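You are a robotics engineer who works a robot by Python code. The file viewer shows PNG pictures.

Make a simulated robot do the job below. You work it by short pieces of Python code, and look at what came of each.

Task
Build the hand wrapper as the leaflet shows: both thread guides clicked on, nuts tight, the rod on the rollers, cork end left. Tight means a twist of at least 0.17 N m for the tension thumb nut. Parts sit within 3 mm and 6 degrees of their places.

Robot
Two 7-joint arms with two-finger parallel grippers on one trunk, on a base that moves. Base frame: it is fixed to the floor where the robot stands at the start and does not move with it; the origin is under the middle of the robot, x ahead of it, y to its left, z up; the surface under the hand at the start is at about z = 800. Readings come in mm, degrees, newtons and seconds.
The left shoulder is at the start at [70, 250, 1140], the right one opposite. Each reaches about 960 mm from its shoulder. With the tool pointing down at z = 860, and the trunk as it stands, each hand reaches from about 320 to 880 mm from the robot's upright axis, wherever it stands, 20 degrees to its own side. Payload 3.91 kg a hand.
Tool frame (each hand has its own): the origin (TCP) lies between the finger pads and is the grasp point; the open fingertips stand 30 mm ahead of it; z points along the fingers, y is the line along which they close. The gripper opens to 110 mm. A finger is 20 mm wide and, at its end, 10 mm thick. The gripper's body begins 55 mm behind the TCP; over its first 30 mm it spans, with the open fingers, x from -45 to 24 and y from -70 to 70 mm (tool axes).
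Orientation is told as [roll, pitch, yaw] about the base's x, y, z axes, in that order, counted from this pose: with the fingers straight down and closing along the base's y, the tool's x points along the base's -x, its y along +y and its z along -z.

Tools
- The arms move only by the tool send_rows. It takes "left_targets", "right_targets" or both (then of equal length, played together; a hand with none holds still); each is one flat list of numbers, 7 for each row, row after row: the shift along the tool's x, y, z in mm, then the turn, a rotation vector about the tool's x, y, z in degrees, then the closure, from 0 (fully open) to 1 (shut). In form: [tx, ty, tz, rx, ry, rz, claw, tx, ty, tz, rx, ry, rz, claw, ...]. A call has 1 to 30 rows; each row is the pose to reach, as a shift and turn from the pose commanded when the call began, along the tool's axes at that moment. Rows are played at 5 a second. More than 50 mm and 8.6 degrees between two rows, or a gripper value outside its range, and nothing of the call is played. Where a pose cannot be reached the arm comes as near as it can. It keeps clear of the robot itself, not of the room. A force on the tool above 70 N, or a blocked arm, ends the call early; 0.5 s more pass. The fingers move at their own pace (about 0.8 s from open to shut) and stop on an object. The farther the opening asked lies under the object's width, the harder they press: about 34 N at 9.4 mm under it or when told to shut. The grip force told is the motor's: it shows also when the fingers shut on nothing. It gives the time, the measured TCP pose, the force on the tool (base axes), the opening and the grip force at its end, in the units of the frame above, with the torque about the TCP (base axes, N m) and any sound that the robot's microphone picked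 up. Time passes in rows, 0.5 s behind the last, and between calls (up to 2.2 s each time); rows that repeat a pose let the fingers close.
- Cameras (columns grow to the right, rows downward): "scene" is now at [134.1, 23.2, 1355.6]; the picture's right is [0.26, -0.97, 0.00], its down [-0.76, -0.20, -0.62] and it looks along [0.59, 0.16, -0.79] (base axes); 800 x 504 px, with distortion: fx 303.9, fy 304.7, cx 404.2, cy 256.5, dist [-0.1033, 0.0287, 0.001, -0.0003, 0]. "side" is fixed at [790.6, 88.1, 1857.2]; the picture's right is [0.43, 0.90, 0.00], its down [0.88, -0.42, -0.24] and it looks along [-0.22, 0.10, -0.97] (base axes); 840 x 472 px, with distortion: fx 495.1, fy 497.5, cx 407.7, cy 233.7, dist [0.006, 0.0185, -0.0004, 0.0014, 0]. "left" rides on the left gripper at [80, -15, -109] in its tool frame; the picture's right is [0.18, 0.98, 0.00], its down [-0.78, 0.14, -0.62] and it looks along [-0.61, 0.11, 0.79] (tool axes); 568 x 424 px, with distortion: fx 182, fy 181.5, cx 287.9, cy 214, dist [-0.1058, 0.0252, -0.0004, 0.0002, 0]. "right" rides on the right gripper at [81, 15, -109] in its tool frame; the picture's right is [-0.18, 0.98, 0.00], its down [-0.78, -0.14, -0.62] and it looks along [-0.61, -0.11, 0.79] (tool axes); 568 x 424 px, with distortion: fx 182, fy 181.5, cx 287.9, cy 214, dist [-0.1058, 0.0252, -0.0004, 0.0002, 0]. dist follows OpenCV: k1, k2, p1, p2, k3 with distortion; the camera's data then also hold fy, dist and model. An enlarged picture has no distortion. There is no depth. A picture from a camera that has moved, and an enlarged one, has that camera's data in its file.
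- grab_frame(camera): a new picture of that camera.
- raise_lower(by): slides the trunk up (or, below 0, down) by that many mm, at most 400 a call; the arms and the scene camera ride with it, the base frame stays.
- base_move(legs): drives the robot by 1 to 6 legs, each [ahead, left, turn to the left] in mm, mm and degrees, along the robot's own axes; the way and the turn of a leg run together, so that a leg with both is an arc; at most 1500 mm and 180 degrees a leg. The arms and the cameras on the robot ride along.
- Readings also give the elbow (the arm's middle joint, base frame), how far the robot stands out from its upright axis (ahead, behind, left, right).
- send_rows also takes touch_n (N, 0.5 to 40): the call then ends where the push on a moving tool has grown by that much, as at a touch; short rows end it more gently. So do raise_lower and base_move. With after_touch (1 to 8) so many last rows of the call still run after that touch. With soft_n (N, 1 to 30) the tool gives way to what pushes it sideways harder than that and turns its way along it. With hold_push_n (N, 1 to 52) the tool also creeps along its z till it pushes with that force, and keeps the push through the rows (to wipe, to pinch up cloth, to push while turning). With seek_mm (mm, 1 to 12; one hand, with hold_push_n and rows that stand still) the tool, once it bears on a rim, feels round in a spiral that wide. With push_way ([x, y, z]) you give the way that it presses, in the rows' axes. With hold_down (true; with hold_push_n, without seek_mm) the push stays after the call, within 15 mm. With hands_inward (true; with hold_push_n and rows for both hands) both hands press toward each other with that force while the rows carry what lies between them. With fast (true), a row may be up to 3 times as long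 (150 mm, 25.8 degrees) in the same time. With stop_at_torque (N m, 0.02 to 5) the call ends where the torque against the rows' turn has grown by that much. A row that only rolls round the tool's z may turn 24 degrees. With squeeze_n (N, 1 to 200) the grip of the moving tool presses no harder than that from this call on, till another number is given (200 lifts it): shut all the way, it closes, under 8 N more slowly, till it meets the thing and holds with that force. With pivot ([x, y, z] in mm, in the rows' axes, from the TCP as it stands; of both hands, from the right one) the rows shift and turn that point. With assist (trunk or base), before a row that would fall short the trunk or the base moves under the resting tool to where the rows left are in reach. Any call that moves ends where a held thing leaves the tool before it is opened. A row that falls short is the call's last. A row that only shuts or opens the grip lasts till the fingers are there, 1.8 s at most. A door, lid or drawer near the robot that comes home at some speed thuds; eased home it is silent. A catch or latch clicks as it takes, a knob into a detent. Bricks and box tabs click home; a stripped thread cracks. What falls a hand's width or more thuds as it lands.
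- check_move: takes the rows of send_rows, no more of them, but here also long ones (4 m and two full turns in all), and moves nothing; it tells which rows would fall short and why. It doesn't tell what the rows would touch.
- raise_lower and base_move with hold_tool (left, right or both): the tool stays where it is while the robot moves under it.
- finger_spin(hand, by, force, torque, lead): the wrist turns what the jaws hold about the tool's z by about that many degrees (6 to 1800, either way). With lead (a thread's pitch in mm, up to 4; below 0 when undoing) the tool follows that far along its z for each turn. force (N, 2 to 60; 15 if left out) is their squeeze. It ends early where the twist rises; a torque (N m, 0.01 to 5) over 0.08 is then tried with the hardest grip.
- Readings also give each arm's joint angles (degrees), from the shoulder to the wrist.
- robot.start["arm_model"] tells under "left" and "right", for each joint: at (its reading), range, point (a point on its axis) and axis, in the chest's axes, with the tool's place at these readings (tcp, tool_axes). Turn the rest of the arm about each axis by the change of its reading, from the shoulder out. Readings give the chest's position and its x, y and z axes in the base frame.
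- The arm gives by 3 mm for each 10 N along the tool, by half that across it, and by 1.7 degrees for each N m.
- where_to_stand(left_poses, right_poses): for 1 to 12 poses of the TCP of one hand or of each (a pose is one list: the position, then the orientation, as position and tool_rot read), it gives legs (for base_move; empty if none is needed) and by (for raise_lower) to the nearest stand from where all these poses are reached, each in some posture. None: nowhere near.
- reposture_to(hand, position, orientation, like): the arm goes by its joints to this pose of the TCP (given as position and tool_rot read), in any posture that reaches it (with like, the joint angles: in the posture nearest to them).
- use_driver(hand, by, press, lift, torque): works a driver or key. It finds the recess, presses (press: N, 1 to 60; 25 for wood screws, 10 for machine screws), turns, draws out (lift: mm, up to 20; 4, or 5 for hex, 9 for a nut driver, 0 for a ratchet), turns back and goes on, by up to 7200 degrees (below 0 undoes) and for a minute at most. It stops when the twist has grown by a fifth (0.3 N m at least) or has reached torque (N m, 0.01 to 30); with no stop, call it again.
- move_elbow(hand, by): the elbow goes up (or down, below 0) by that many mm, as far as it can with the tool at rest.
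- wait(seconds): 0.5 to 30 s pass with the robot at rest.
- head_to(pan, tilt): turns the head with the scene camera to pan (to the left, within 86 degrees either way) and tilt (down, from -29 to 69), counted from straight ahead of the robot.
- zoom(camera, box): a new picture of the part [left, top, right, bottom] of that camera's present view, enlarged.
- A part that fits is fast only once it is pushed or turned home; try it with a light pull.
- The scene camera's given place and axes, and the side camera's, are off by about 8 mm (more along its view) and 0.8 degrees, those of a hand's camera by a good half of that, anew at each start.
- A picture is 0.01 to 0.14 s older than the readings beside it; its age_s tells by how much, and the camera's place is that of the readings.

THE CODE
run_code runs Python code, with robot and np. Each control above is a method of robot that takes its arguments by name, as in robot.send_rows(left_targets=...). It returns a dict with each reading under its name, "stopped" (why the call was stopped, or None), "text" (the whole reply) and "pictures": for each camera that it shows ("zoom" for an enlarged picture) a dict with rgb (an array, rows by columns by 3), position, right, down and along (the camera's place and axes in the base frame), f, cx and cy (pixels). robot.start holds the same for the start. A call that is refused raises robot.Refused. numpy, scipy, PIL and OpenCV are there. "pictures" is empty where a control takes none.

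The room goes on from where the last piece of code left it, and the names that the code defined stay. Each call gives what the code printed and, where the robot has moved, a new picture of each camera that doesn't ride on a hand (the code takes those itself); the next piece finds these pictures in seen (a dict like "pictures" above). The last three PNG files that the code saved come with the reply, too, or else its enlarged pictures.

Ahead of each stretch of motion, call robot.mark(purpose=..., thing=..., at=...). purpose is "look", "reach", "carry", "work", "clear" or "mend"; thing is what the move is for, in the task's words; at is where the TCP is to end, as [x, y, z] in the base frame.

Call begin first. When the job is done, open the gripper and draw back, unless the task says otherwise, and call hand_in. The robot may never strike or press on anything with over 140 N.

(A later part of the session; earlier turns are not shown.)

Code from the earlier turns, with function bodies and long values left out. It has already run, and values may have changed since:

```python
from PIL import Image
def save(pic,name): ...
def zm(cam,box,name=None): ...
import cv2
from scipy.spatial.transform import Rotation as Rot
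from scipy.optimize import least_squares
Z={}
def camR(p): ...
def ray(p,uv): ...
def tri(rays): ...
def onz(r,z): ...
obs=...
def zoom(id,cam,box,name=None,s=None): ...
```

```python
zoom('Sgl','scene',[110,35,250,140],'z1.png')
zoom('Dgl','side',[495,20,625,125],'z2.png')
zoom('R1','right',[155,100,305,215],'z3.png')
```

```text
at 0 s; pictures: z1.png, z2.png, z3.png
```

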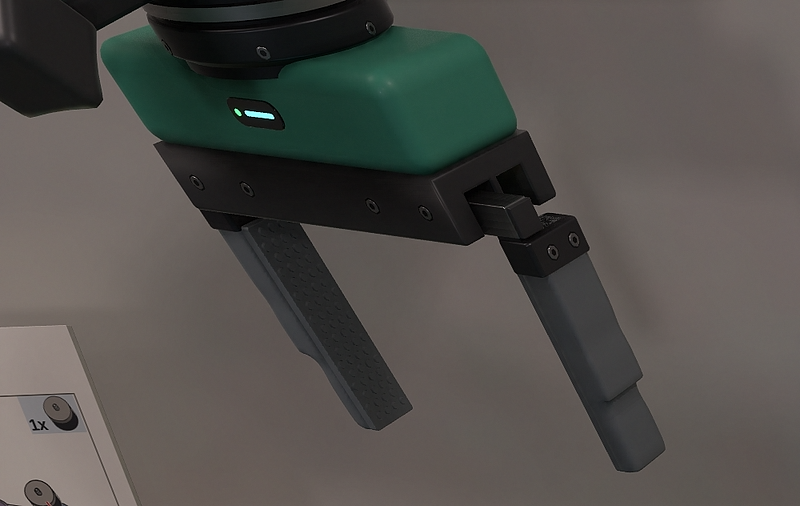

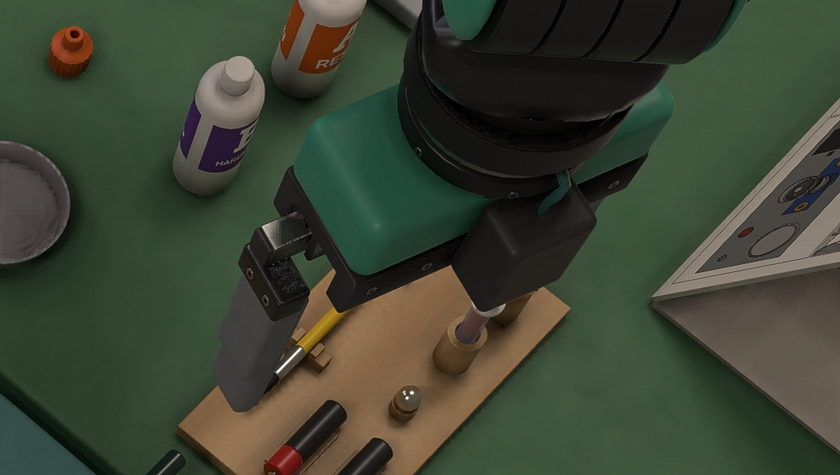

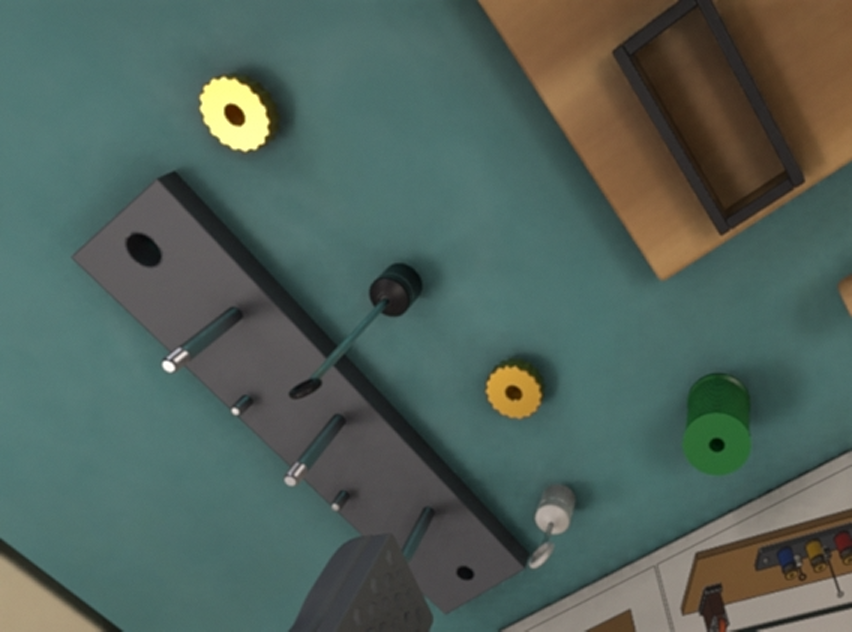

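```python
ST=dict(robot.start)
R0=np.diag([-1.,1,-1])
def rpy2R(rpy): return Rot.from_euler('xyz',rpy,degrees=True).as_matrix()@R0
def R2rpy(R): return Rot.from_matrix(R@R0.T).as_euler('xyz',degrees=True)
def pose(h): return np.array(ST[h+'_position'],float),rpy2R(ST[h+'_tool_rot'])
for k in Z: Z[k]['tool']={h:pose(h) for h in('left','right')}
_zoom0=zoom
def zoom(id,cam,box,name=None,s=None):
    z=_zoom0(id,cam,box,name,s); z['tool']={h:pose(h) for h in('left','right')}; return z
zoom('R2','right',[395,65,568,205],s=1)
OBS={}
def ob(pic,**kw):
    for k,uv in kw.items(): OBS.setdefault(k,{})[pic]=uv
for k,v in obs.items():
    for i,u,w in v: ob(i,**{k:(u,w)})
ob('R1',nut3=(234,114),nut2=(513,393),green=(717,445),pbig=(143,250),psmall=(465,573),s_big=(168,366),s_mid=(290,481),gp_big=(235,412),gp_small=(336,507),
   kR_nr=(613,51),kR_fr=(723,234),kR_fl=(803,182),b_fr=(663,280))
ob('F',gp_small=(335,343))
ob('R2',yellow=(322,119),blue=(444,254),red=(559,236),w1=(256,277),w3=(110,338))
ob('D',w2=(381,208),w3=(311,280),blue=(637,31))
ob('L1',nut1=(491,225),yellow=(234,348),blue=(465,556),red=(578,576),w1=(307,521))
ob('L2',kL_nr=(217,127),kL_nl=(328,94),kL_fr=(332,421),kL_fl=(430,398),b_fl=(543,401))
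ob('L3',nut2=(117,371),green=(284,473),kR_nr=(25,109),kR_nl=(95,88),kR_fr=(212,299),kR_fl=(276,282))
ob('R3',pinR=(552,81),nut3=(120,465),pbig=(57,559),kR_nr=(385,421),kR_nl=(447,374),kR_fr=(461,548),kR_fl=(518,513),b_nr=(196,238),b_fr=(419,581))
ob('S1',pinL=(553,298),kL_fl=(288,73),kL_fr=(373,68),kL_nl=(266,207),kL_nr=(357,201),b_fl=(226,91),b_nl=(156,460))
ob('S2',pinR=(246,336),kR_fl=(378,86),kR_fr=(456,81),kR_nl=(413,212),kR_nr=(497,206),b_fr=(514,89),b_nr=(635,427),nut2=(681,75))
ob('G',pinL=(215,301),kL_nl=(472,213),kL_nr=(419,262),kL_fr=(527,355),kL_fl=(578,308),b_fl=(630,283),b_nl=(372,57))
ob('H',pinR=(344,87),kR_nr=(256,309),kR_fr=(348,391),kR_fl=(397,353))
ob('I',nut1=(578,413))
# tool attached
TOBS=[]
def tob(pic,hand,**kw):
    for k,uv in kw.items(): TOBS.append((pic,hand,k,uv))
tob('Lg','left',m2=(128,326),m1=(282,343),p1=(617,381),p2=(741,396),led=(532,553))
tob('Rg','right',m2=(89,405),m1=(207,391),p1=(525,356),p2=(671,340),led=(394,549))
tob('Sg','right',p2=(226,185),p1=(293,194),m1=(461,218),m2=(533,228))
tob('Sgl','left',p2=(196,183),p1=(247,189),m1=(373,206),m2=(426,213),led=(238,112))
LEVEL=[['red','blue','yellow','green'],['nut1','nut2','nut3'],['w1','w2','w3'],['pbig','psmall'],['s_big','s_mid','s_small'],['gp_big','gp_small'],
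 ['kL_nr','kL_nl','kL_fr','kL_fl','kR_nr','kR_nl','kR_fr','kR_fl'],['b_fr','b_fl','b_nr','b_nl']]
CAMS=['scene','side','left','right']
CAL={c:np.zeros(6) for c in CAMS}
TP=np.array([22,35,55,-62, 24,10,-90.])
def cpose(p,cal=None):
    c=(CAL if cal is None else cal)[p['cam']]
    R=camR(p); u,_,vt=np.linalg.svd(R); R=u@vt
    return np.array(p['position'],float)+R@c[:3], R@Rot.from_rotvec(np.radians(c[3:])).as_matrix()
def proj(p,X,cal=None):
    o,R=cpose(p,cal); q=(np.asarray(X,float)-o)@R
    return q[...,:2]/q[...,2:3]*p['f']+[p['cx'],p['cy']]
def cray(id,uv):
    p=Z[id]; o,R=cpose(p); d=R@np.array([(uv[0]-p['cx'])/p['f'],(uv[1]-p['cy'])/p['f'],1]); return o,d/np.linalg.norm(d)
def tpt(k,tp):
    return {'m2':(tp[0],-tp[2],tp[3]),'m1':(tp[0],-tp[1],tp[3]),'p1':(tp[0],tp[1],tp[3]),'p2':(tp[0],tp[2],tp[3]),'led':tuple(tp[4:7])}[k]
P={}
KNOWN={}  # name -> (xyz, sigma xyz)
def BA(verbose=True):
    global TP
    names=[k for k,v in OBS.items() if len({(Z[i]['cam'],tuple(np.round(Z[i]['position']))) for i in v})>=2 or any(k in g for g in LEVEL) or k in KNOWN]
    for k in names:
        if k not in P:
            rs=[cray(i,uv) for i,uv in OBS[k].items()]
            P[k]=tri(rs)[0] if len({(Z[i]['cam'],tuple(np.round(Z[i]['position']))) for i in OBS[k]})>=2 else onz(rs[0],830)
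    x0=np.concatenate([np.concatenate([CAL[c] for c in CAMS]),TP]+[P[k] for k in names])
    idx={k:31+3*i for i,k in enumerate(names)}
    pics=sorted({i for k in names for i in OBS[k]}|{t[0] for t in TOBS})
    def res(x,lab=None):
        cal={c:x[6*i:6*i+6] for i,c in enumerate(CAMS)}; tp=x[24:31]; out=[]
        cp={i:cpose(Z[i],cal) for i in pics}
        def pr(i,X):
            o,R=cp[i]; q=(X-o)@R; p=Z[i]; return q[:2]/q[2]*p['f']+[p['cx'],p['cy']],q[2]
        for c in CAMS:
            s=(5,.46) if c in('scene','side') else (2.8,.27)
            out+=list(cal[c][:3]/s[0])+list(cal[c][3:]/s[1])
        for k in names:
            X=x[idx[k]:idx[k]+3]
            for i,uv in OBS[k].items():
                e,d=pr(i,X); e=e-uv; sg=np.hypot(1.2,Z[i]['f']*np.hypot(.0006,.1/d))
                out+=list(e/sg)
                if lab is not None: lab.append((k,i,e.round(1),np.linalg.norm(e)/sg))
            if k in KNOWN: out+=list((X-KNOWN[k][0])/KNOWN[k][1])
        for i,h,k,uv in TOBS:
            t,R=Z[i]['tool'][h]; e,d=pr(i,t+R@np.array(tpt(k,tp))); e=e-uv; sg=np.hypot(1.2,Z[i]['f']*np.hypot(.0006,.1/d))
            out+=list(e/sg)
            if lab is not None: lab.append((k,i,e.round(1),np.linalg.norm(e)/sg))
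        for g in LEVEL:
            zs=np.array([x[idx[k]+2] for k in g if k in idx])
            if len(zs)>1: out+=list((zs-zs.mean())/.2)
        return np.array(out)
    s=least_squares(res,x0,loss='soft_l1',f_scale=2,x_scale='jac')
    x=s.x
    for i,c in enumerate(CAMS): CAL[c]=x[6*i:6*i+6]
    TP=x[24:31]
    for k in names: P[k]=x[idx[k]:idx[k]+3]
    C=np.linalg.pinv(s.jac.T@s.jac); sd=np.sqrt(np.diag(C))
    lab=[];res(x,lab)
    print('rms',np.sqrt(np.mean([l[3]**2 for l in lab])/2))
    for l in lab:
        if l[3]>2.5: print('  big',l)
    for i,c in enumerate(CAMS): print(c,CAL[c],sd[6*i:6*i+6])
    print('TP',TP,sd[24:31])
    if verbose:
        for k in names:
            if verbose is True or k in verbose: print(k,P[k],sd[idx[k]:idx[k]+3])
BA()
```

```text
rms 0.4659267308446862
  big ('kR_fr', 'H', array([-3.5,  5.5]), np.float64(3.8691679680224285))
  big ('kR_fl', 'H', array([-4.5, -2.7]), np.float64(3.084104986573363))
scene [ 7.76  1.92 -5.43  0.01  0.39 -0.5 ] [1.11 1.92 1.87 0.12 0.09 0.05]
side [-2.45  5.69 -2.69 -0.38  0.09 -0.21] [3.48 3.59 2.09 0.19 0.18 0.08]
left [-0.59 -0.78  0.64  0.01 -0.39 -0.12] [0.36 1.79 1.81 0.14 0.05 0.06]
right [ 6.27 -0.97 -0.42 -0.01  0.13  0.1 ] [0.38 1.79 1.81 0.14 0.08 0.06]
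TP [ 20.92  25.22  46.01 -67.89  22.25   6.61 -91.85] [1.86 0.14 0.2  1.8  1.89 0.16 1.8 ]
red [688.74 528.48 843.58] [2.25 0.7  1.96]
blue [687.21 457.68 843.6 ] [2.2  0.6  1.96]
yellow [583.61 328.44 843.62] [2.1  0.47 1.95]
nut1 [509.25 448.77 814.64] [2.14 0.56 1.99]
w1 [693.09 356.85 822.92] [2.2  0.59 2.07]
green [666.94 -65.82 843.61] [2.11 0.59 1.95]
nut2 [ 640.63 -152.53  814.68] [2.15 0.66 1.99]
nut3 [ 518.59 -216.96  814.65] [2.09 0.71 1.99]
pbig [ 555.88 -276.3   816.27] [2.12 0.91 2.11]
psmall [ 727.06 -207.62  816.25] [2.29 0.86 2.11]
s_small [ 689.57 -211.89  871.46] [2.22 0.86 2.01]
s_mid [ 638.25 -232.96  871.47] [2.12 0.81 2.01]
s_big [ 585.97 -253.84  871.49] [2.08 0.83 2.01]
gp_big [ 622.23 -268.43  827.51] [2.17 0.96 2.16]
gp_small [ 674.19 -247.23  827.52] [2.22 0.99 2.17]
kR_nr [522.59 -71.25 840.68] [2.05 0.41 1.92]
kR_fr [585.   -46.84 840.8 ] [2.08 0.44 1.91]
kR_fl [573.25 -14.92 840.69] [2.07 0.4  1.91]
b_fr [602.43 -75.16 823.66] [2.16 0.54 1.98]
w3 [726.83 262.02 822.92] [2.25 0.82 2.08]
w2 [709.83 309.05 822.92] [2.31 1.01 2.08]
kL_nr [386.72 283.79 840.71] [2.05 0.46 1.91]
kL_nl [374.35 316.81 840.75] [2.05 0.46 1.91]
kL_fr [449.47 307.92 840.73] [2.06 0.44 1.91]
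kL_fl [437.53 340.83 840.71] [2.06 0.45 1.91]
b_fl [431.55 373.5  823.61] [2.08 0.49 1.97]
kR_nl [510.09 -38.26 840.71] [2.06 0.44 1.91]
pinR [431.07  17.56 845.13] [2.04 0.43 2.1 ]
b_nr [ 444.52 -135.65  823.66] [2.08 0.57 1.98]
pinL [365.47 189.59 845.04] [2.1  0.67 2.27]
b_nl [273.66 312.34 823.66] [2.1  0.75 1.98]
at 0 s; pictures: 044_zoom.png
```

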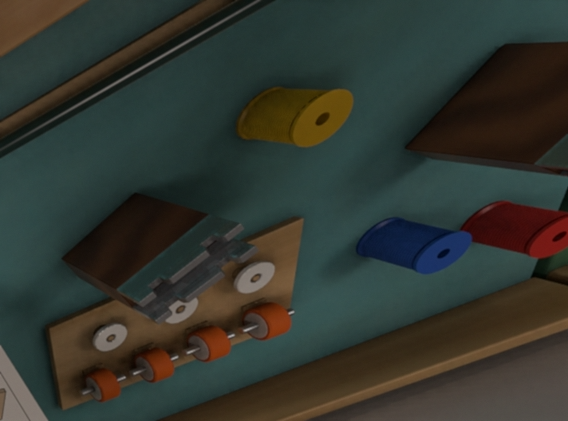

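```python
zoom('Sf','scene',[160,90,245,140],'z1.png')
zoom('Lf','left',[185,160,255,215],'z2.png')
zoom('Rf','right',[325,160,395,215],'z3.png')
def draw(id,pts,name,lines=(),s=1,col=(255,0,0)):
    im=np.ascontiguousarray(np.asarray(Z[id]['rgb']).astype(np.uint8)).copy()
    for X in pts:
        u=proj(Z[id],X); cv2.drawMarker(im,(int(round(u[0])),int(round(u[1]))),col,cv2.MARKER_CROSS,9,1)
    for L in lines:
        u=proj(Z[id],np.array(L)); cv2.polylines(im,[np.round(u*16).astype(np.int32)],False,(0,255,0),1,cv2.LINE_AA,4)
    Image.fromarray(im).save(name)
def T2W(id,h,p):
    t,R=Z[id]['tool'][h]; return t+np.asarray(p,float)@R.T
for id,h,n in(('Sf','left','z1.png'),('Lf','left','z2.png'),('Rf','right','z3.png')):
    draw(id,[T2W(id,h,(x,y,30)) for x in(-10,10) for y in(-55,55,-65,65)],n)
```

```text
at 0 s; pictures: z1.png, z2.png, z3.png
```

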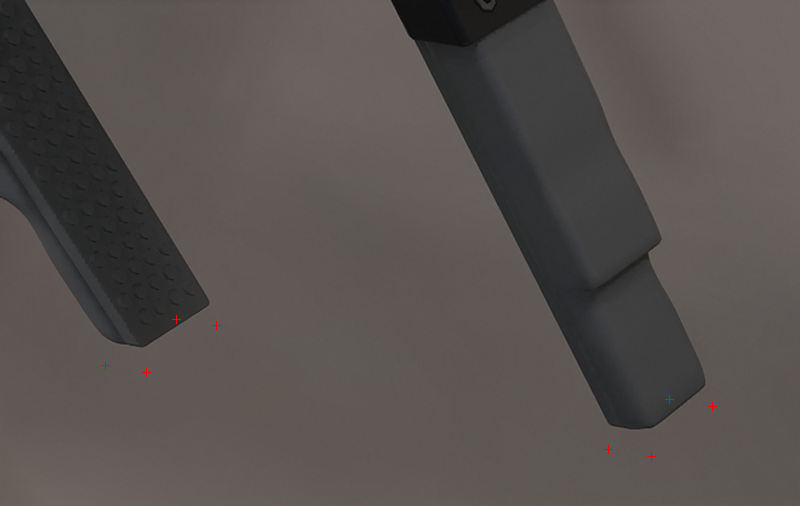

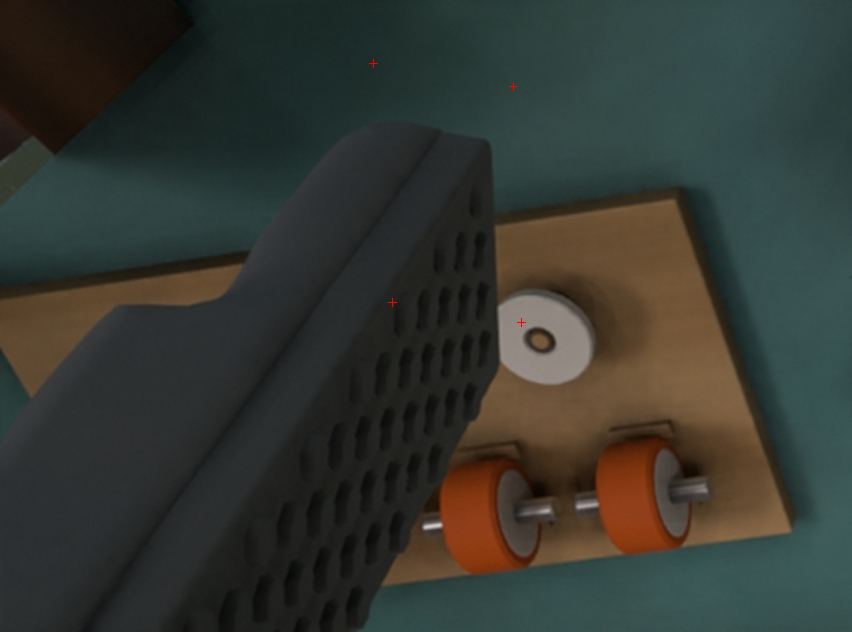

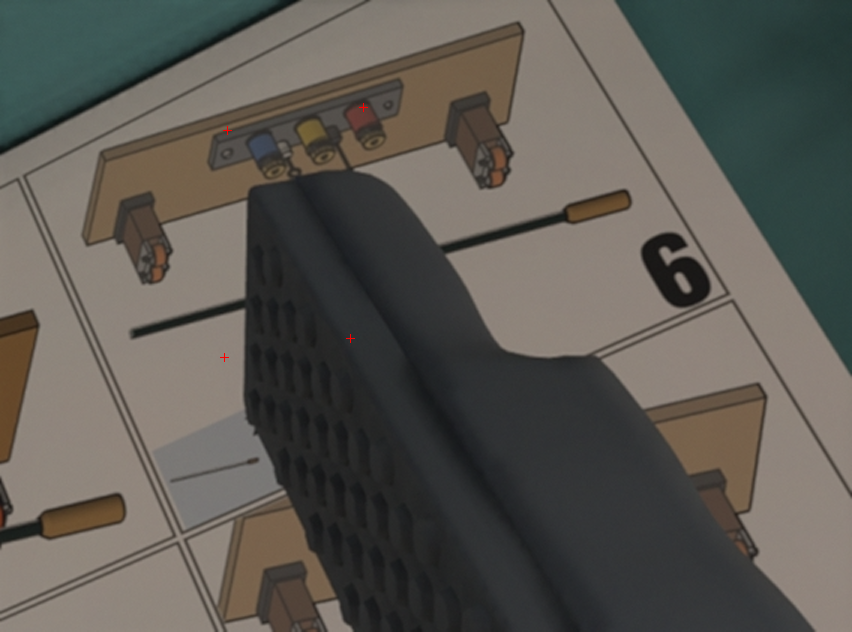

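```python
_tpt=tpt
def tpt(k,tp):
    if k[0]=='t':
        return ({'n':9.5,'f':-9.5}[k[2]],{'p':55.1,'m':-55.1}[k[1]],29.7)
    if k[0]=='b':
        v=_tpt(k[1:],tp); return (-v[0],v[1],v[3-1])
    return _tpt(k,tp)
tob('Sf','left',tpn=(145,347),tpf=(210,303),tmn=(609,424))
tob('Lf','left',tmn=(489,141),tmf=(499,369))
tob('Rf','right',tpn=(249,188),tpf=(245,405))
tob('Dgl','left',bm2=(372,291),bm1=(427,267),bp2=(613,184))
del OBS['kR_fr']['H'],OBS['kR_fl']['H']
BA()
```

```text
rms 0.43091907476284846
scene [ 7.33  5.71 -4.01 -0.05  0.36 -0.5 ] [0.9  1.08 0.57 0.12 0.08 0.04]
side [-5.85  3.47  2.28 -0.43  0.22 -0.22] [2.16 1.81 1.04 0.11 0.12 0.06]
left [ 0.06 -4.71  2.91  0.1  -0.42 -0.1 ] [0.14 0.34 0.31 0.13 0.04 0.06]
right [ 5.59 -4.9   1.79  0.11  0.15  0.09] [0.16 0.36 0.31 0.13 0.07 0.06]
TP [ 23.42  24.97  45.57 -64.06  25.02   6.52 -87.88] [0.3  0.13 0.17 0.26 0.45 0.15 0.27]
red [686.16 528.6  839.29] [0.95 0.63 0.62]
blue [684.62 457.79 839.31] [0.86 0.52 0.61]
yellow [581.08 328.55 839.34] [0.69 0.44 0.6 ]
nut1 [506.73 448.94 810.5 ] [0.74 0.52 0.72]
w1 [690.52 356.96 818.52] [0.87 0.54 0.88]
green [664.32 -65.81 839.32] [0.73 0.56 0.6 ]
nut2 [ 637.96 -152.45  810.53] [0.79 0.62 0.71]
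nut3 [ 516.04 -216.96  810.52] [0.71 0.66 0.73]
pbig [ 553.31 -276.21  812.15] [0.78 0.85 1.  ]
psmall [ 724.26 -207.45  812.13] [1.06 0.8  1.  ]
s_small [ 686.81 -211.73  867.46] [1.03 0.81 0.82]
s_mid [ 635.57 -232.78  867.47] [0.84 0.75 0.82]
s_big [ 583.39 -253.68  867.48] [0.76 0.77 0.81]
gp_big [ 619.57 -268.26  823.42] [0.89 0.88 1.12]
gp_small [ 671.45 -246.97  823.42] [0.97 0.92 1.13]
kR_nr [520.05 -71.35 836.44] [0.6  0.39 0.57]
kR_fr [582.61 -47.18 836.51] [0.66 0.42 0.56]
kR_fl [570.58 -15.05 836.45] [0.63 0.39 0.56]
b_fr [599.81 -75.23 819.51] [0.81 0.51 0.79]
w3 [724.19 262.01 818.51] [0.98 0.77 0.91]
w2 [707.21 309.15 818.52] [1.13 0.94 0.92]
kL_nr [384.22 283.93 836.47] [0.58 0.42 0.56]
kL_nl [371.85 316.97 836.51] [0.59 0.43 0.57]
kL_fr [447.   308.07 836.49] [0.6  0.41 0.56]
kL_fl [435.06 341.   836.47] [0.6  0.42 0.56]
b_fl [429.07 373.7  819.46] [0.64 0.46 0.77]
kR_nl [507.55 -38.35 836.47] [0.62 0.44 0.57]
pinR [428.53  17.49 840.97] [0.59 0.43 1.07]
b_nr [ 441.98 -135.78  819.51] [0.7  0.56 0.78]
pinL [363.   189.75 840.77] [0.74 0.65 1.38]
b_nl [271.1  312.6  819.51] [0.71 0.72 0.79]
at 0 s; pictures: none, as the robot has not moved
```

```python
zoom('U1s','scene',[250,175,315,226],'z1.png')
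zoom('U2s','scene',[335,178,400,229],'z2.png')
zoom('U1d','side',[495,165,565,215],'z3.png')
```

```text
at 0 s; pictures: z1.png, z2.png, z3.png
```

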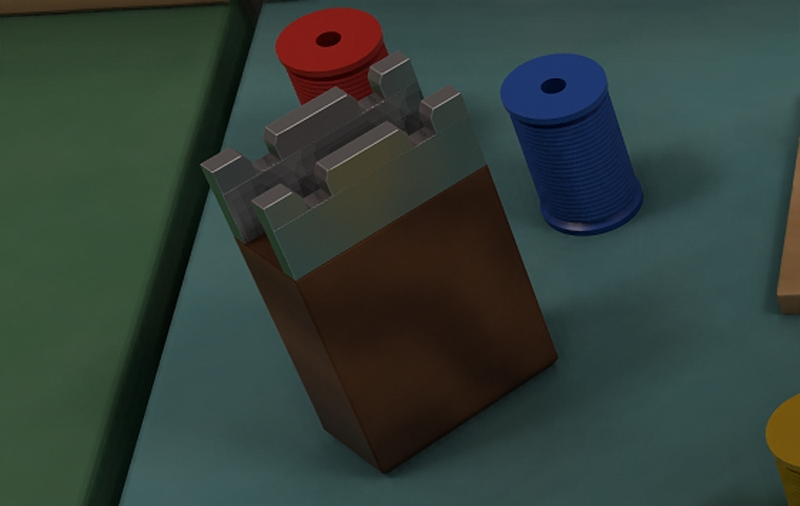

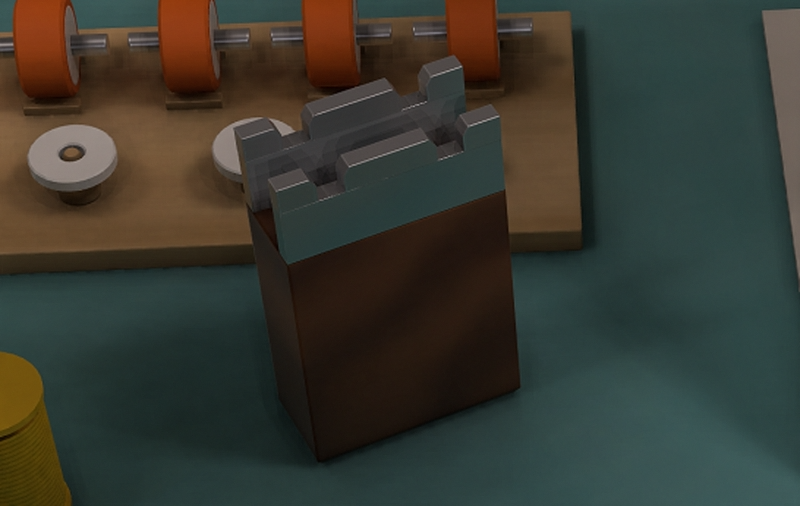

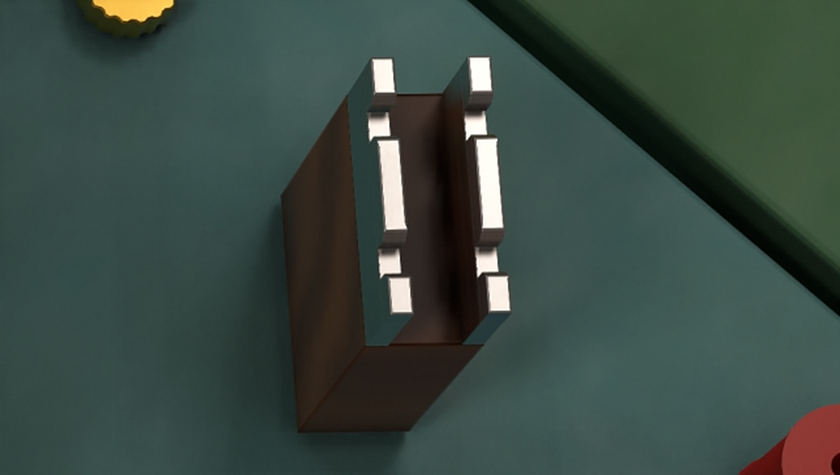

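```python
zoom('U2d','side',[415,226,485,276],'z1.png')
zoom('Rod','side',[460,250,545,320],'z2.png')
zoom('Ros','scene',[315,165,390,210],'z3.png')
```

```text
at 0 s; pictures: z1.png, z2.png, z3.png
```

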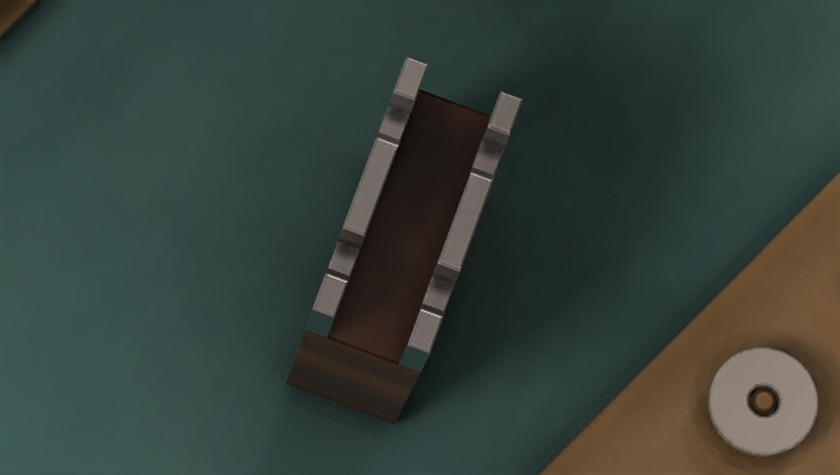

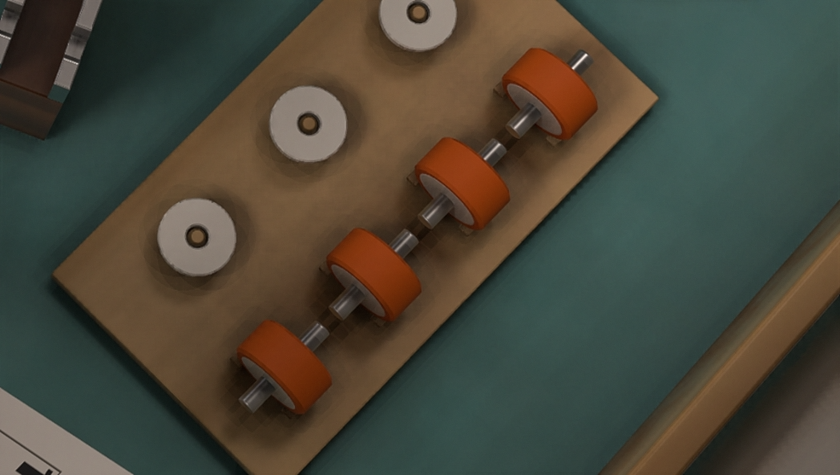

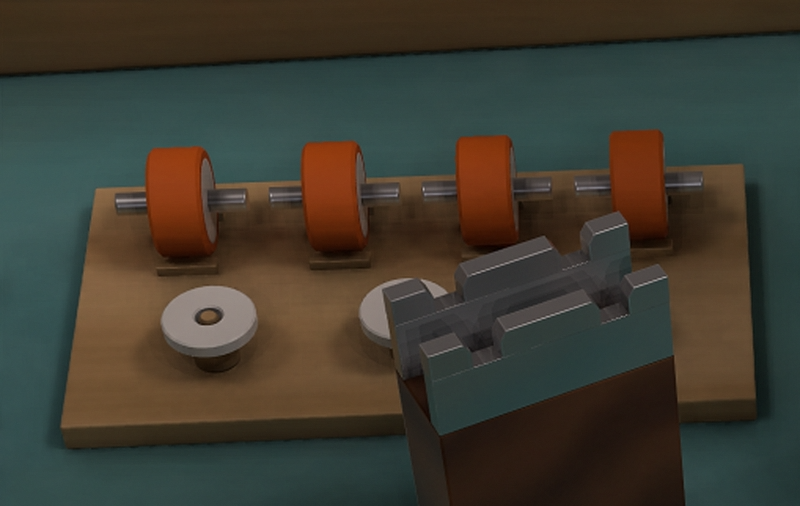

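```python
def T(*a):
    x,e=tri([cray(a[i],a[i+1]) for i in range(0,len(a),2)]); return x,e
def Tz(id,uv,z): return onz(cray(id,uv),z)
U1={k:T('U1s',a,'U1d',b) for k,a,b in [('tfl',(263,209),(372,58)),('tfr',(461,92),(391,313)),('tbl',(201,166),(490,57)),('tbr',(398,51),(510,311)),('wfl',(297,279),(347,98)),('wfr',(487,167),(366,346)),('bfl',(385,473),(281,197)),('bfr',(558,359),(299,432))]}
U2={k:T('U2s',a,'U2d',b) for k,a,b in [('tfl',(276,192),(408,58)),('tfr',(499,115),(311,309)),('tbl',(233,126),(522,98)),('tbr',(455,55),(429,352)),('wfr',(504,191),(305,330)),('bfr',(520,388),(287,383))]}
for U in(U1,U2):
    for k,v in U.items(): print(k,*v)
    c=np.mean([U[k][0] for k in('tfl','tfr','tbl','tbr')],0); d=(U['tfr'][0]-U['tfl'][0]+U['tbr'][0]-U['tbl'][0])/2; w=(U['tbl'][0]-U['tfl'][0]+U['tbr'][0]-U['tfr'][0])/2
    print('c',c,'len',np.linalg.norm(d),'ang',np.degrees(np.arctan2(d[1],d[0])),'w',np.linalg.norm(w))
RL=[]
for a,b,c,d in [((116,204),(247,198),(586,55),(514,132)),((270,197),(400,191),(499,144),(425,221)),((422,191),(552,185),(411,235),(337,313)),((575,186),(704,180),(322,329),(246,406))]:
    p,e=T('Ros',a,'Rod',c);q,f=T('Ros',b,'Rod',d); RL.append((p+q)/2); print((p+q)/2,np.linalg.norm(p-q),np.degrees(np.arctan2(*(p-q)[1::-1])),e,f)
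# slots of U1 along the length
for uv in [(384,94),(384,110),(388,139),(395,229),(395,246),(400,277)]: print(uv,Tz('U1d',uv,U1['tfl'][0][2])-U1['tfl'][0])
zoom('Gs','scene',[510,212,590,282],'z1.png')
zoom('Gd','side',[220,295,300,375],'z2.png')
zoom('Gr','right',[200,135,265,205],'z3.png')
```

```text
tfl [567.94 458.73 890.7 ] [0.0, 0.0]
tfr [620.61 434.71 890.96] [0.2, 0.2]
tbl [578.46 482.22 890.13] [0.0, 0.0]
tbr [630.99 458.03 890.92] [0.1, 0.1]
wfl [568.5  458.35 867.92] [0.2, 0.2]
wfr [620.64 435.09 866.91] [0.1, 0.1]
bfl [568.38 458.38 799.76] [0.1, 0.1]
bfr [620.81 435.16 799.42] [0.1, 0.1]
c [599.5  458.42 890.68] len 57.86261740486286 ang -24.61678552239028 w 25.635485309171003
tfl [616.44 259.56 890.3 ] [0.1, 0.1]
tfr [656.05 217.51 891.26] [0.2, 0.2]
tbl [634.54 277.21 891.47] [0.2, 0.2]
tbr [674.64 235.34 891.13] [0.1, 0.1]
wfr [656.24 217.75 867.34] [0.2, 0.2]
bfr [656.29 217.75 799.64] [0.1, 0.1]
c [645.42 247.4  891.04] len 57.868602433576726 ang -46.470636877701494 w 25.520905211283647
[730.97 381.59 819.62] 34.0198158999022 110.45849210868532 [0.0, 0.0] [0.1, 0.1]
[744.   343.53 820.3 ] 34.041549967757085 109.69691930107322 [0.0, 0.0] [0.1, 0.1]
[757.49 305.88 820.21] 34.00899385332598 110.02619819929033 [0.1, 0.1] [0.1, 0.1]
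[771.08 267.94 819.79] 33.93463522717302 108.88994602724978 [0.2, 0.2] [0.1, 0.1]
(384, 94) [ 8.35 -1.55  0.  ]
(384, 110) [11.57 -3.29  0.  ]
(388, 139) [17.75 -5.66 -0.  ]
(395, 229) [ 36.33 -14.01   0.  ]
(395, 246) [ 39.7  -15.83   0.  ]
(400, 277) [ 46.29 -18.18   0.  ]
at 0 s; pictures: z1.png, z2.png, z3.png
```

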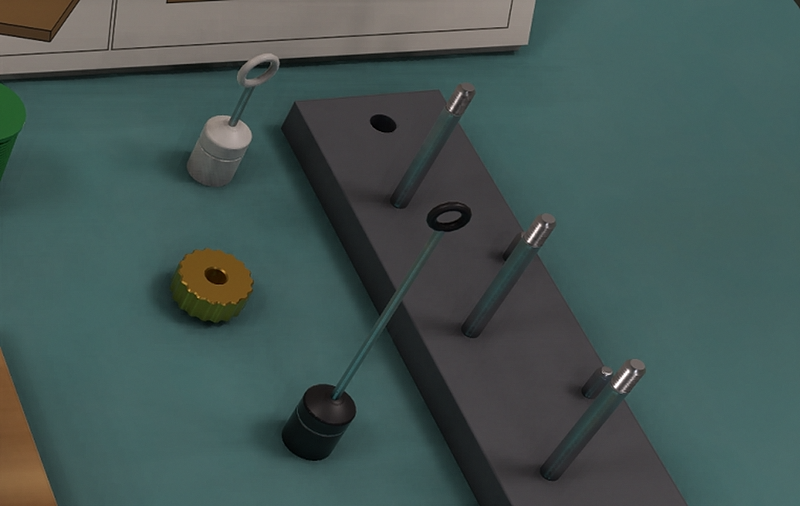

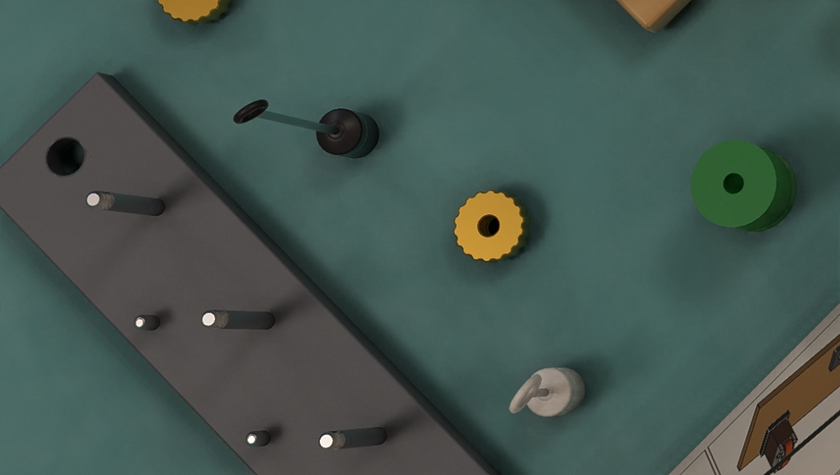

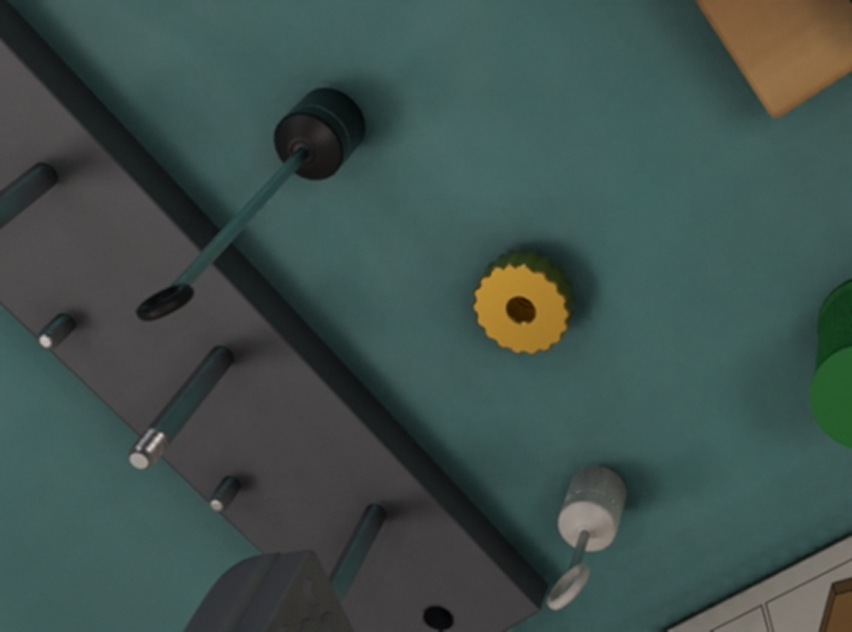

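```python
gb_ring=T('Gs',(449,216),'Gd',(251,112),'Gr',(165,302)); gb_base=T('Gs',(338,398),'Gd',(334,131),'Gr',(301,152))
gw_ring=T('Gs',(258,70),'Gd',(526,393),'Gr',(567,587)); gw_base=T('Gs',(232,123),'Gd',(546,393),'Gr',(585,533))
print(gb_ring,gb_base,gw_ring,gw_base,sep='\n')
for n,a in [('s_small',('Gs',(466,89),'Gd',(326,440))),('s_mid',('Gs',(547,219),'Gd',(208,319),'Gr',(140,460))),('s_big',('Gs',(637,366),'Gd',(93,200))),('gp_big',('Gs',(607,371),'Gd',(140,322),'Gr',(45,341))),('gp_small',('Gd',(251,439),'Gr',(216,504))),('psmall',('Gs',(383,123),'Gr',(438,618))),('nut2',('Gs',(216,275),'Gd',(488,225),'Gr',(521,310)))]:
    print(n,*T(*a))
for n,a,b in [('pl_fl',(372,81),(499,381)),('pl_fr',(472,73),(425,456)),('pl_nr',(677,421),(168,188)),('pl_nl',(560,432),(241,118))]:
    print(n,*T('B',a,'F',b))
def circ(c,r,n=(0,0,1),k=48):
    n=np.array(n,float);n/=np.linalg.norm(n);a=np.cross(n,[0,0,1.]) if abs(n[2])<.9 else np.cross(n,[1.,0,0]);a/=np.linalg.norm(a);b=np.cross(n,a)
    t=np.linspace(0,2*np.pi,k+1)[:,None];return np.array(c)+r*(np.cos(t)*a+np.sin(t)*b)
def hv(deg): return np.array([np.cos(np.radians(deg)),np.sin(np.radians(deg)),0])
def crop(id,X,half=60,s=4,lines=(),pts=(),gain=1):
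    u=proj(Z[id],X); M=np.array([[s,0,-s*(u[0]-half)],[0,s,-s*(u[1]-half)]],float)
    im=cv2.warpAffine(np.clip(np.asarray(Z[id]['rgb']).astype(float)*gain,0,255).astype(np.uint8),M,(2*half*s,2*half*s),flags=cv2.INTER_CUBIC)
    for L in lines:
        q=(proj(Z[id],np.array(L))-u+half)*s; cv2.polylines(im,[np.round(q*16).astype(np.int32)],False,(0,255,0),1,cv2.LINE_AA,4)
    for p in pts:
        q=(proj(Z[id],np.array(p))-u+half)*s; cv2.drawMarker(im,(int(round(q[0])),int(round(q[1]))),(255,0,0),cv2.MARKER_CROSS,11,1)
    return im
def grid(rows,name): Image.fromarray(np.vstack([np.hstack(r) for r in rows])).save(name)
grid([[crop(i,g[0],35,5,[circ(g[0],5,hv(a+90))],gain=1.8) for i in('Gs','Gd','Gr')] for g,a in((gb_ring,-55),(gw_ring,-60))],'z1.png')
zoom('Lz','scene',[528,192,562,214],'z2.png')
zoom('Ly','scene',[465,188,499,212],'z3.png')
```

```text
(array([ 587.11, -185.35,  907.94]), [0.1, 0.1, 0.1])
(array([ 586.87, -186.34,  821.62]), [0.5, 0.3, 0.3])
(array([ 698.96, -152.72,  848.27]), [0.1, 0.2, 0.2])
(array([ 699.29, -152.72,  821.61]), [0.3, 0.2, 0.4])
s_small [ 686.97 -211.58  867.39] [0.2, 0.2]
s_mid [ 635.28 -232.47  867.77] [0.1, 0.3, 0.4]
s_big [ 583.11 -253.74  867.34] [0.0, 0.0]
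gp_big [ 619.23 -268.23  823.55] [0.2, 0.2, 0.1]
gp_small [ 671.28 -247.5   823.14] [0.1, 0.1]
psmall [ 724.35 -207.47  812.15] [0.1, 0.1]
nut2 [ 637.6  -152.05  811.17] [0.0, 0.1, 0.1]
pl_fl [ 727.36 -176.96  811.46] [0.6, 0.6]
pl_fr [ 746.79 -227.72  812.44] [0.6, 0.6]
pl_nr [ 550.47 -306.51  811.07] [0.2, 0.2]
pl_nl [ 530.87 -256.18  810.91] [0.4, 0.4]
at 0 s; pictures: z1.png, z2.png, z3.png
```

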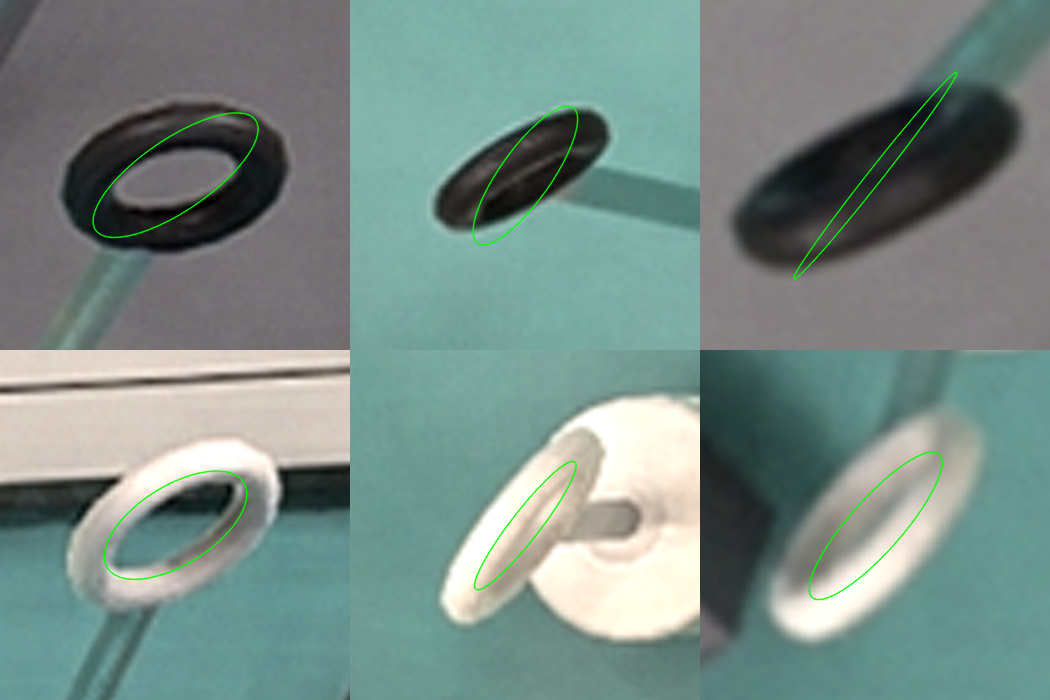

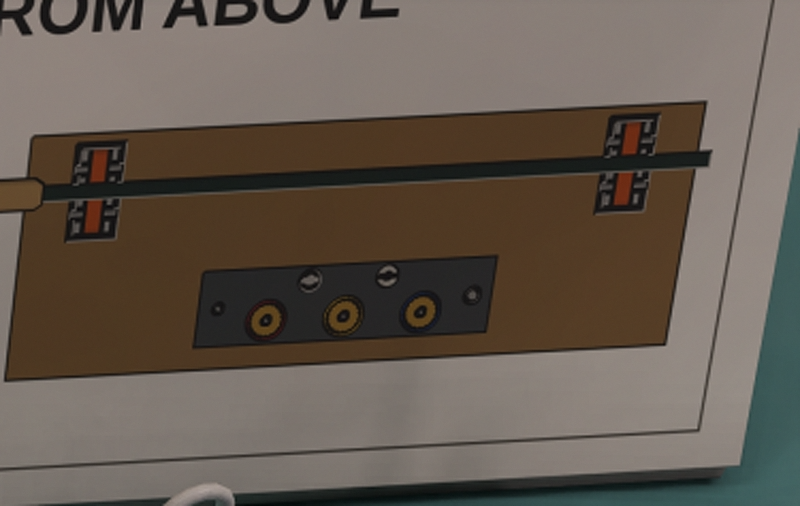

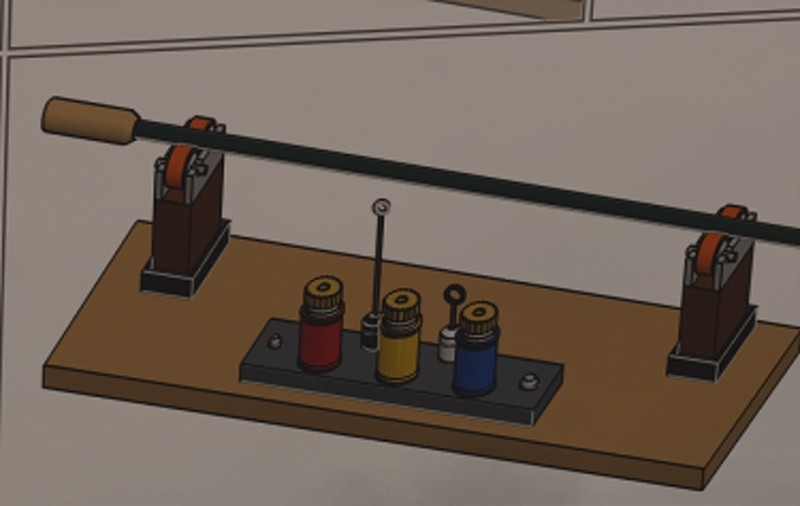

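```python
grid([[crop(i,g[0],35,5,[circ(g[0],rr,hv(a+90))],gain=1.8) for i in('Gs','Gd','Gr')] for g,a,rr in((gb_ring,-90,4.6),(gw_ring,-60,6.2))],'z1.png')
zoom('Lt','scene',[514,188,572,216],'z2.png')
zoom('Rs','scene',[400,222,475,262],'z3.png')
```

```text
at 0 s; pictures: z1.png, z2.png, z3.png
```

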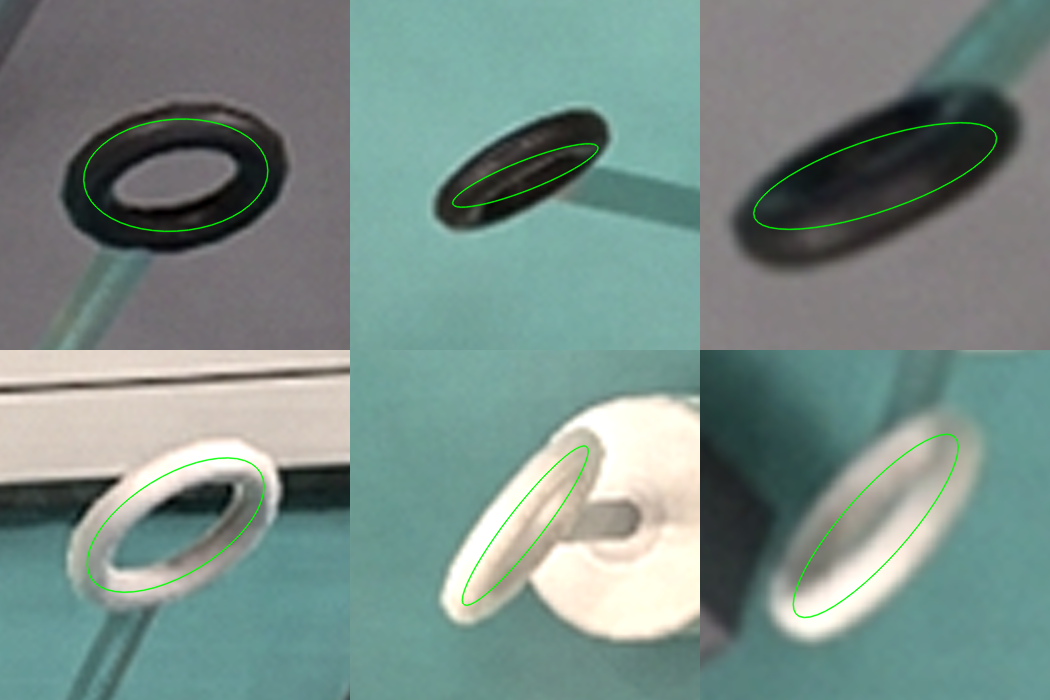

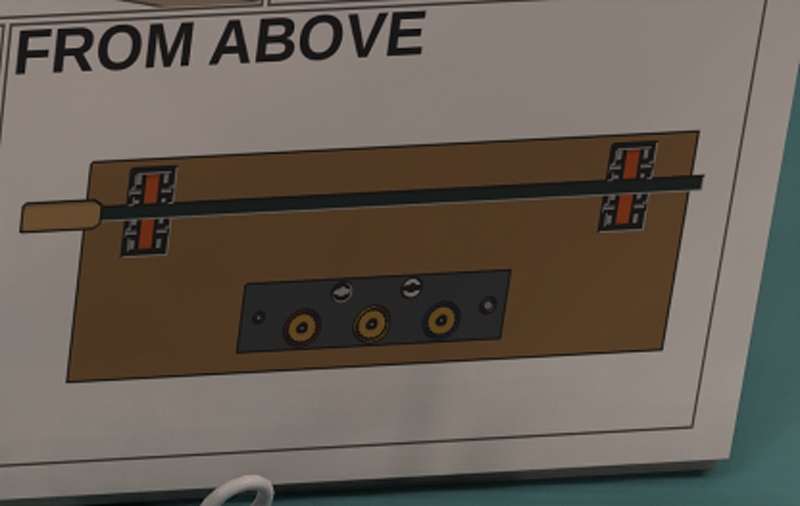

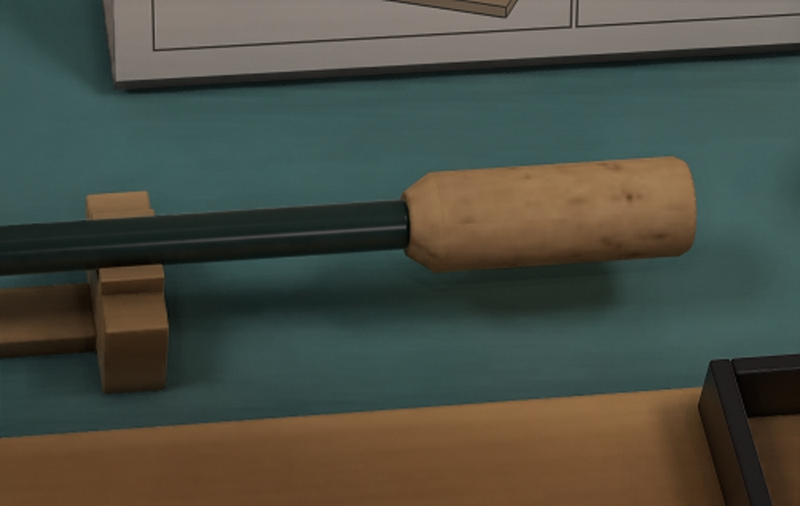

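```python
zoom('Rs2','scene',[215,230,290,270],'z1.png')
zoom('Rd','side',[320,240,400,300],'z2.png')
zoom('Rr','right',[295,95,385,165],'z3.png')
```

```text
at 0 s; pictures: z1.png, z2.png, z3.png
```

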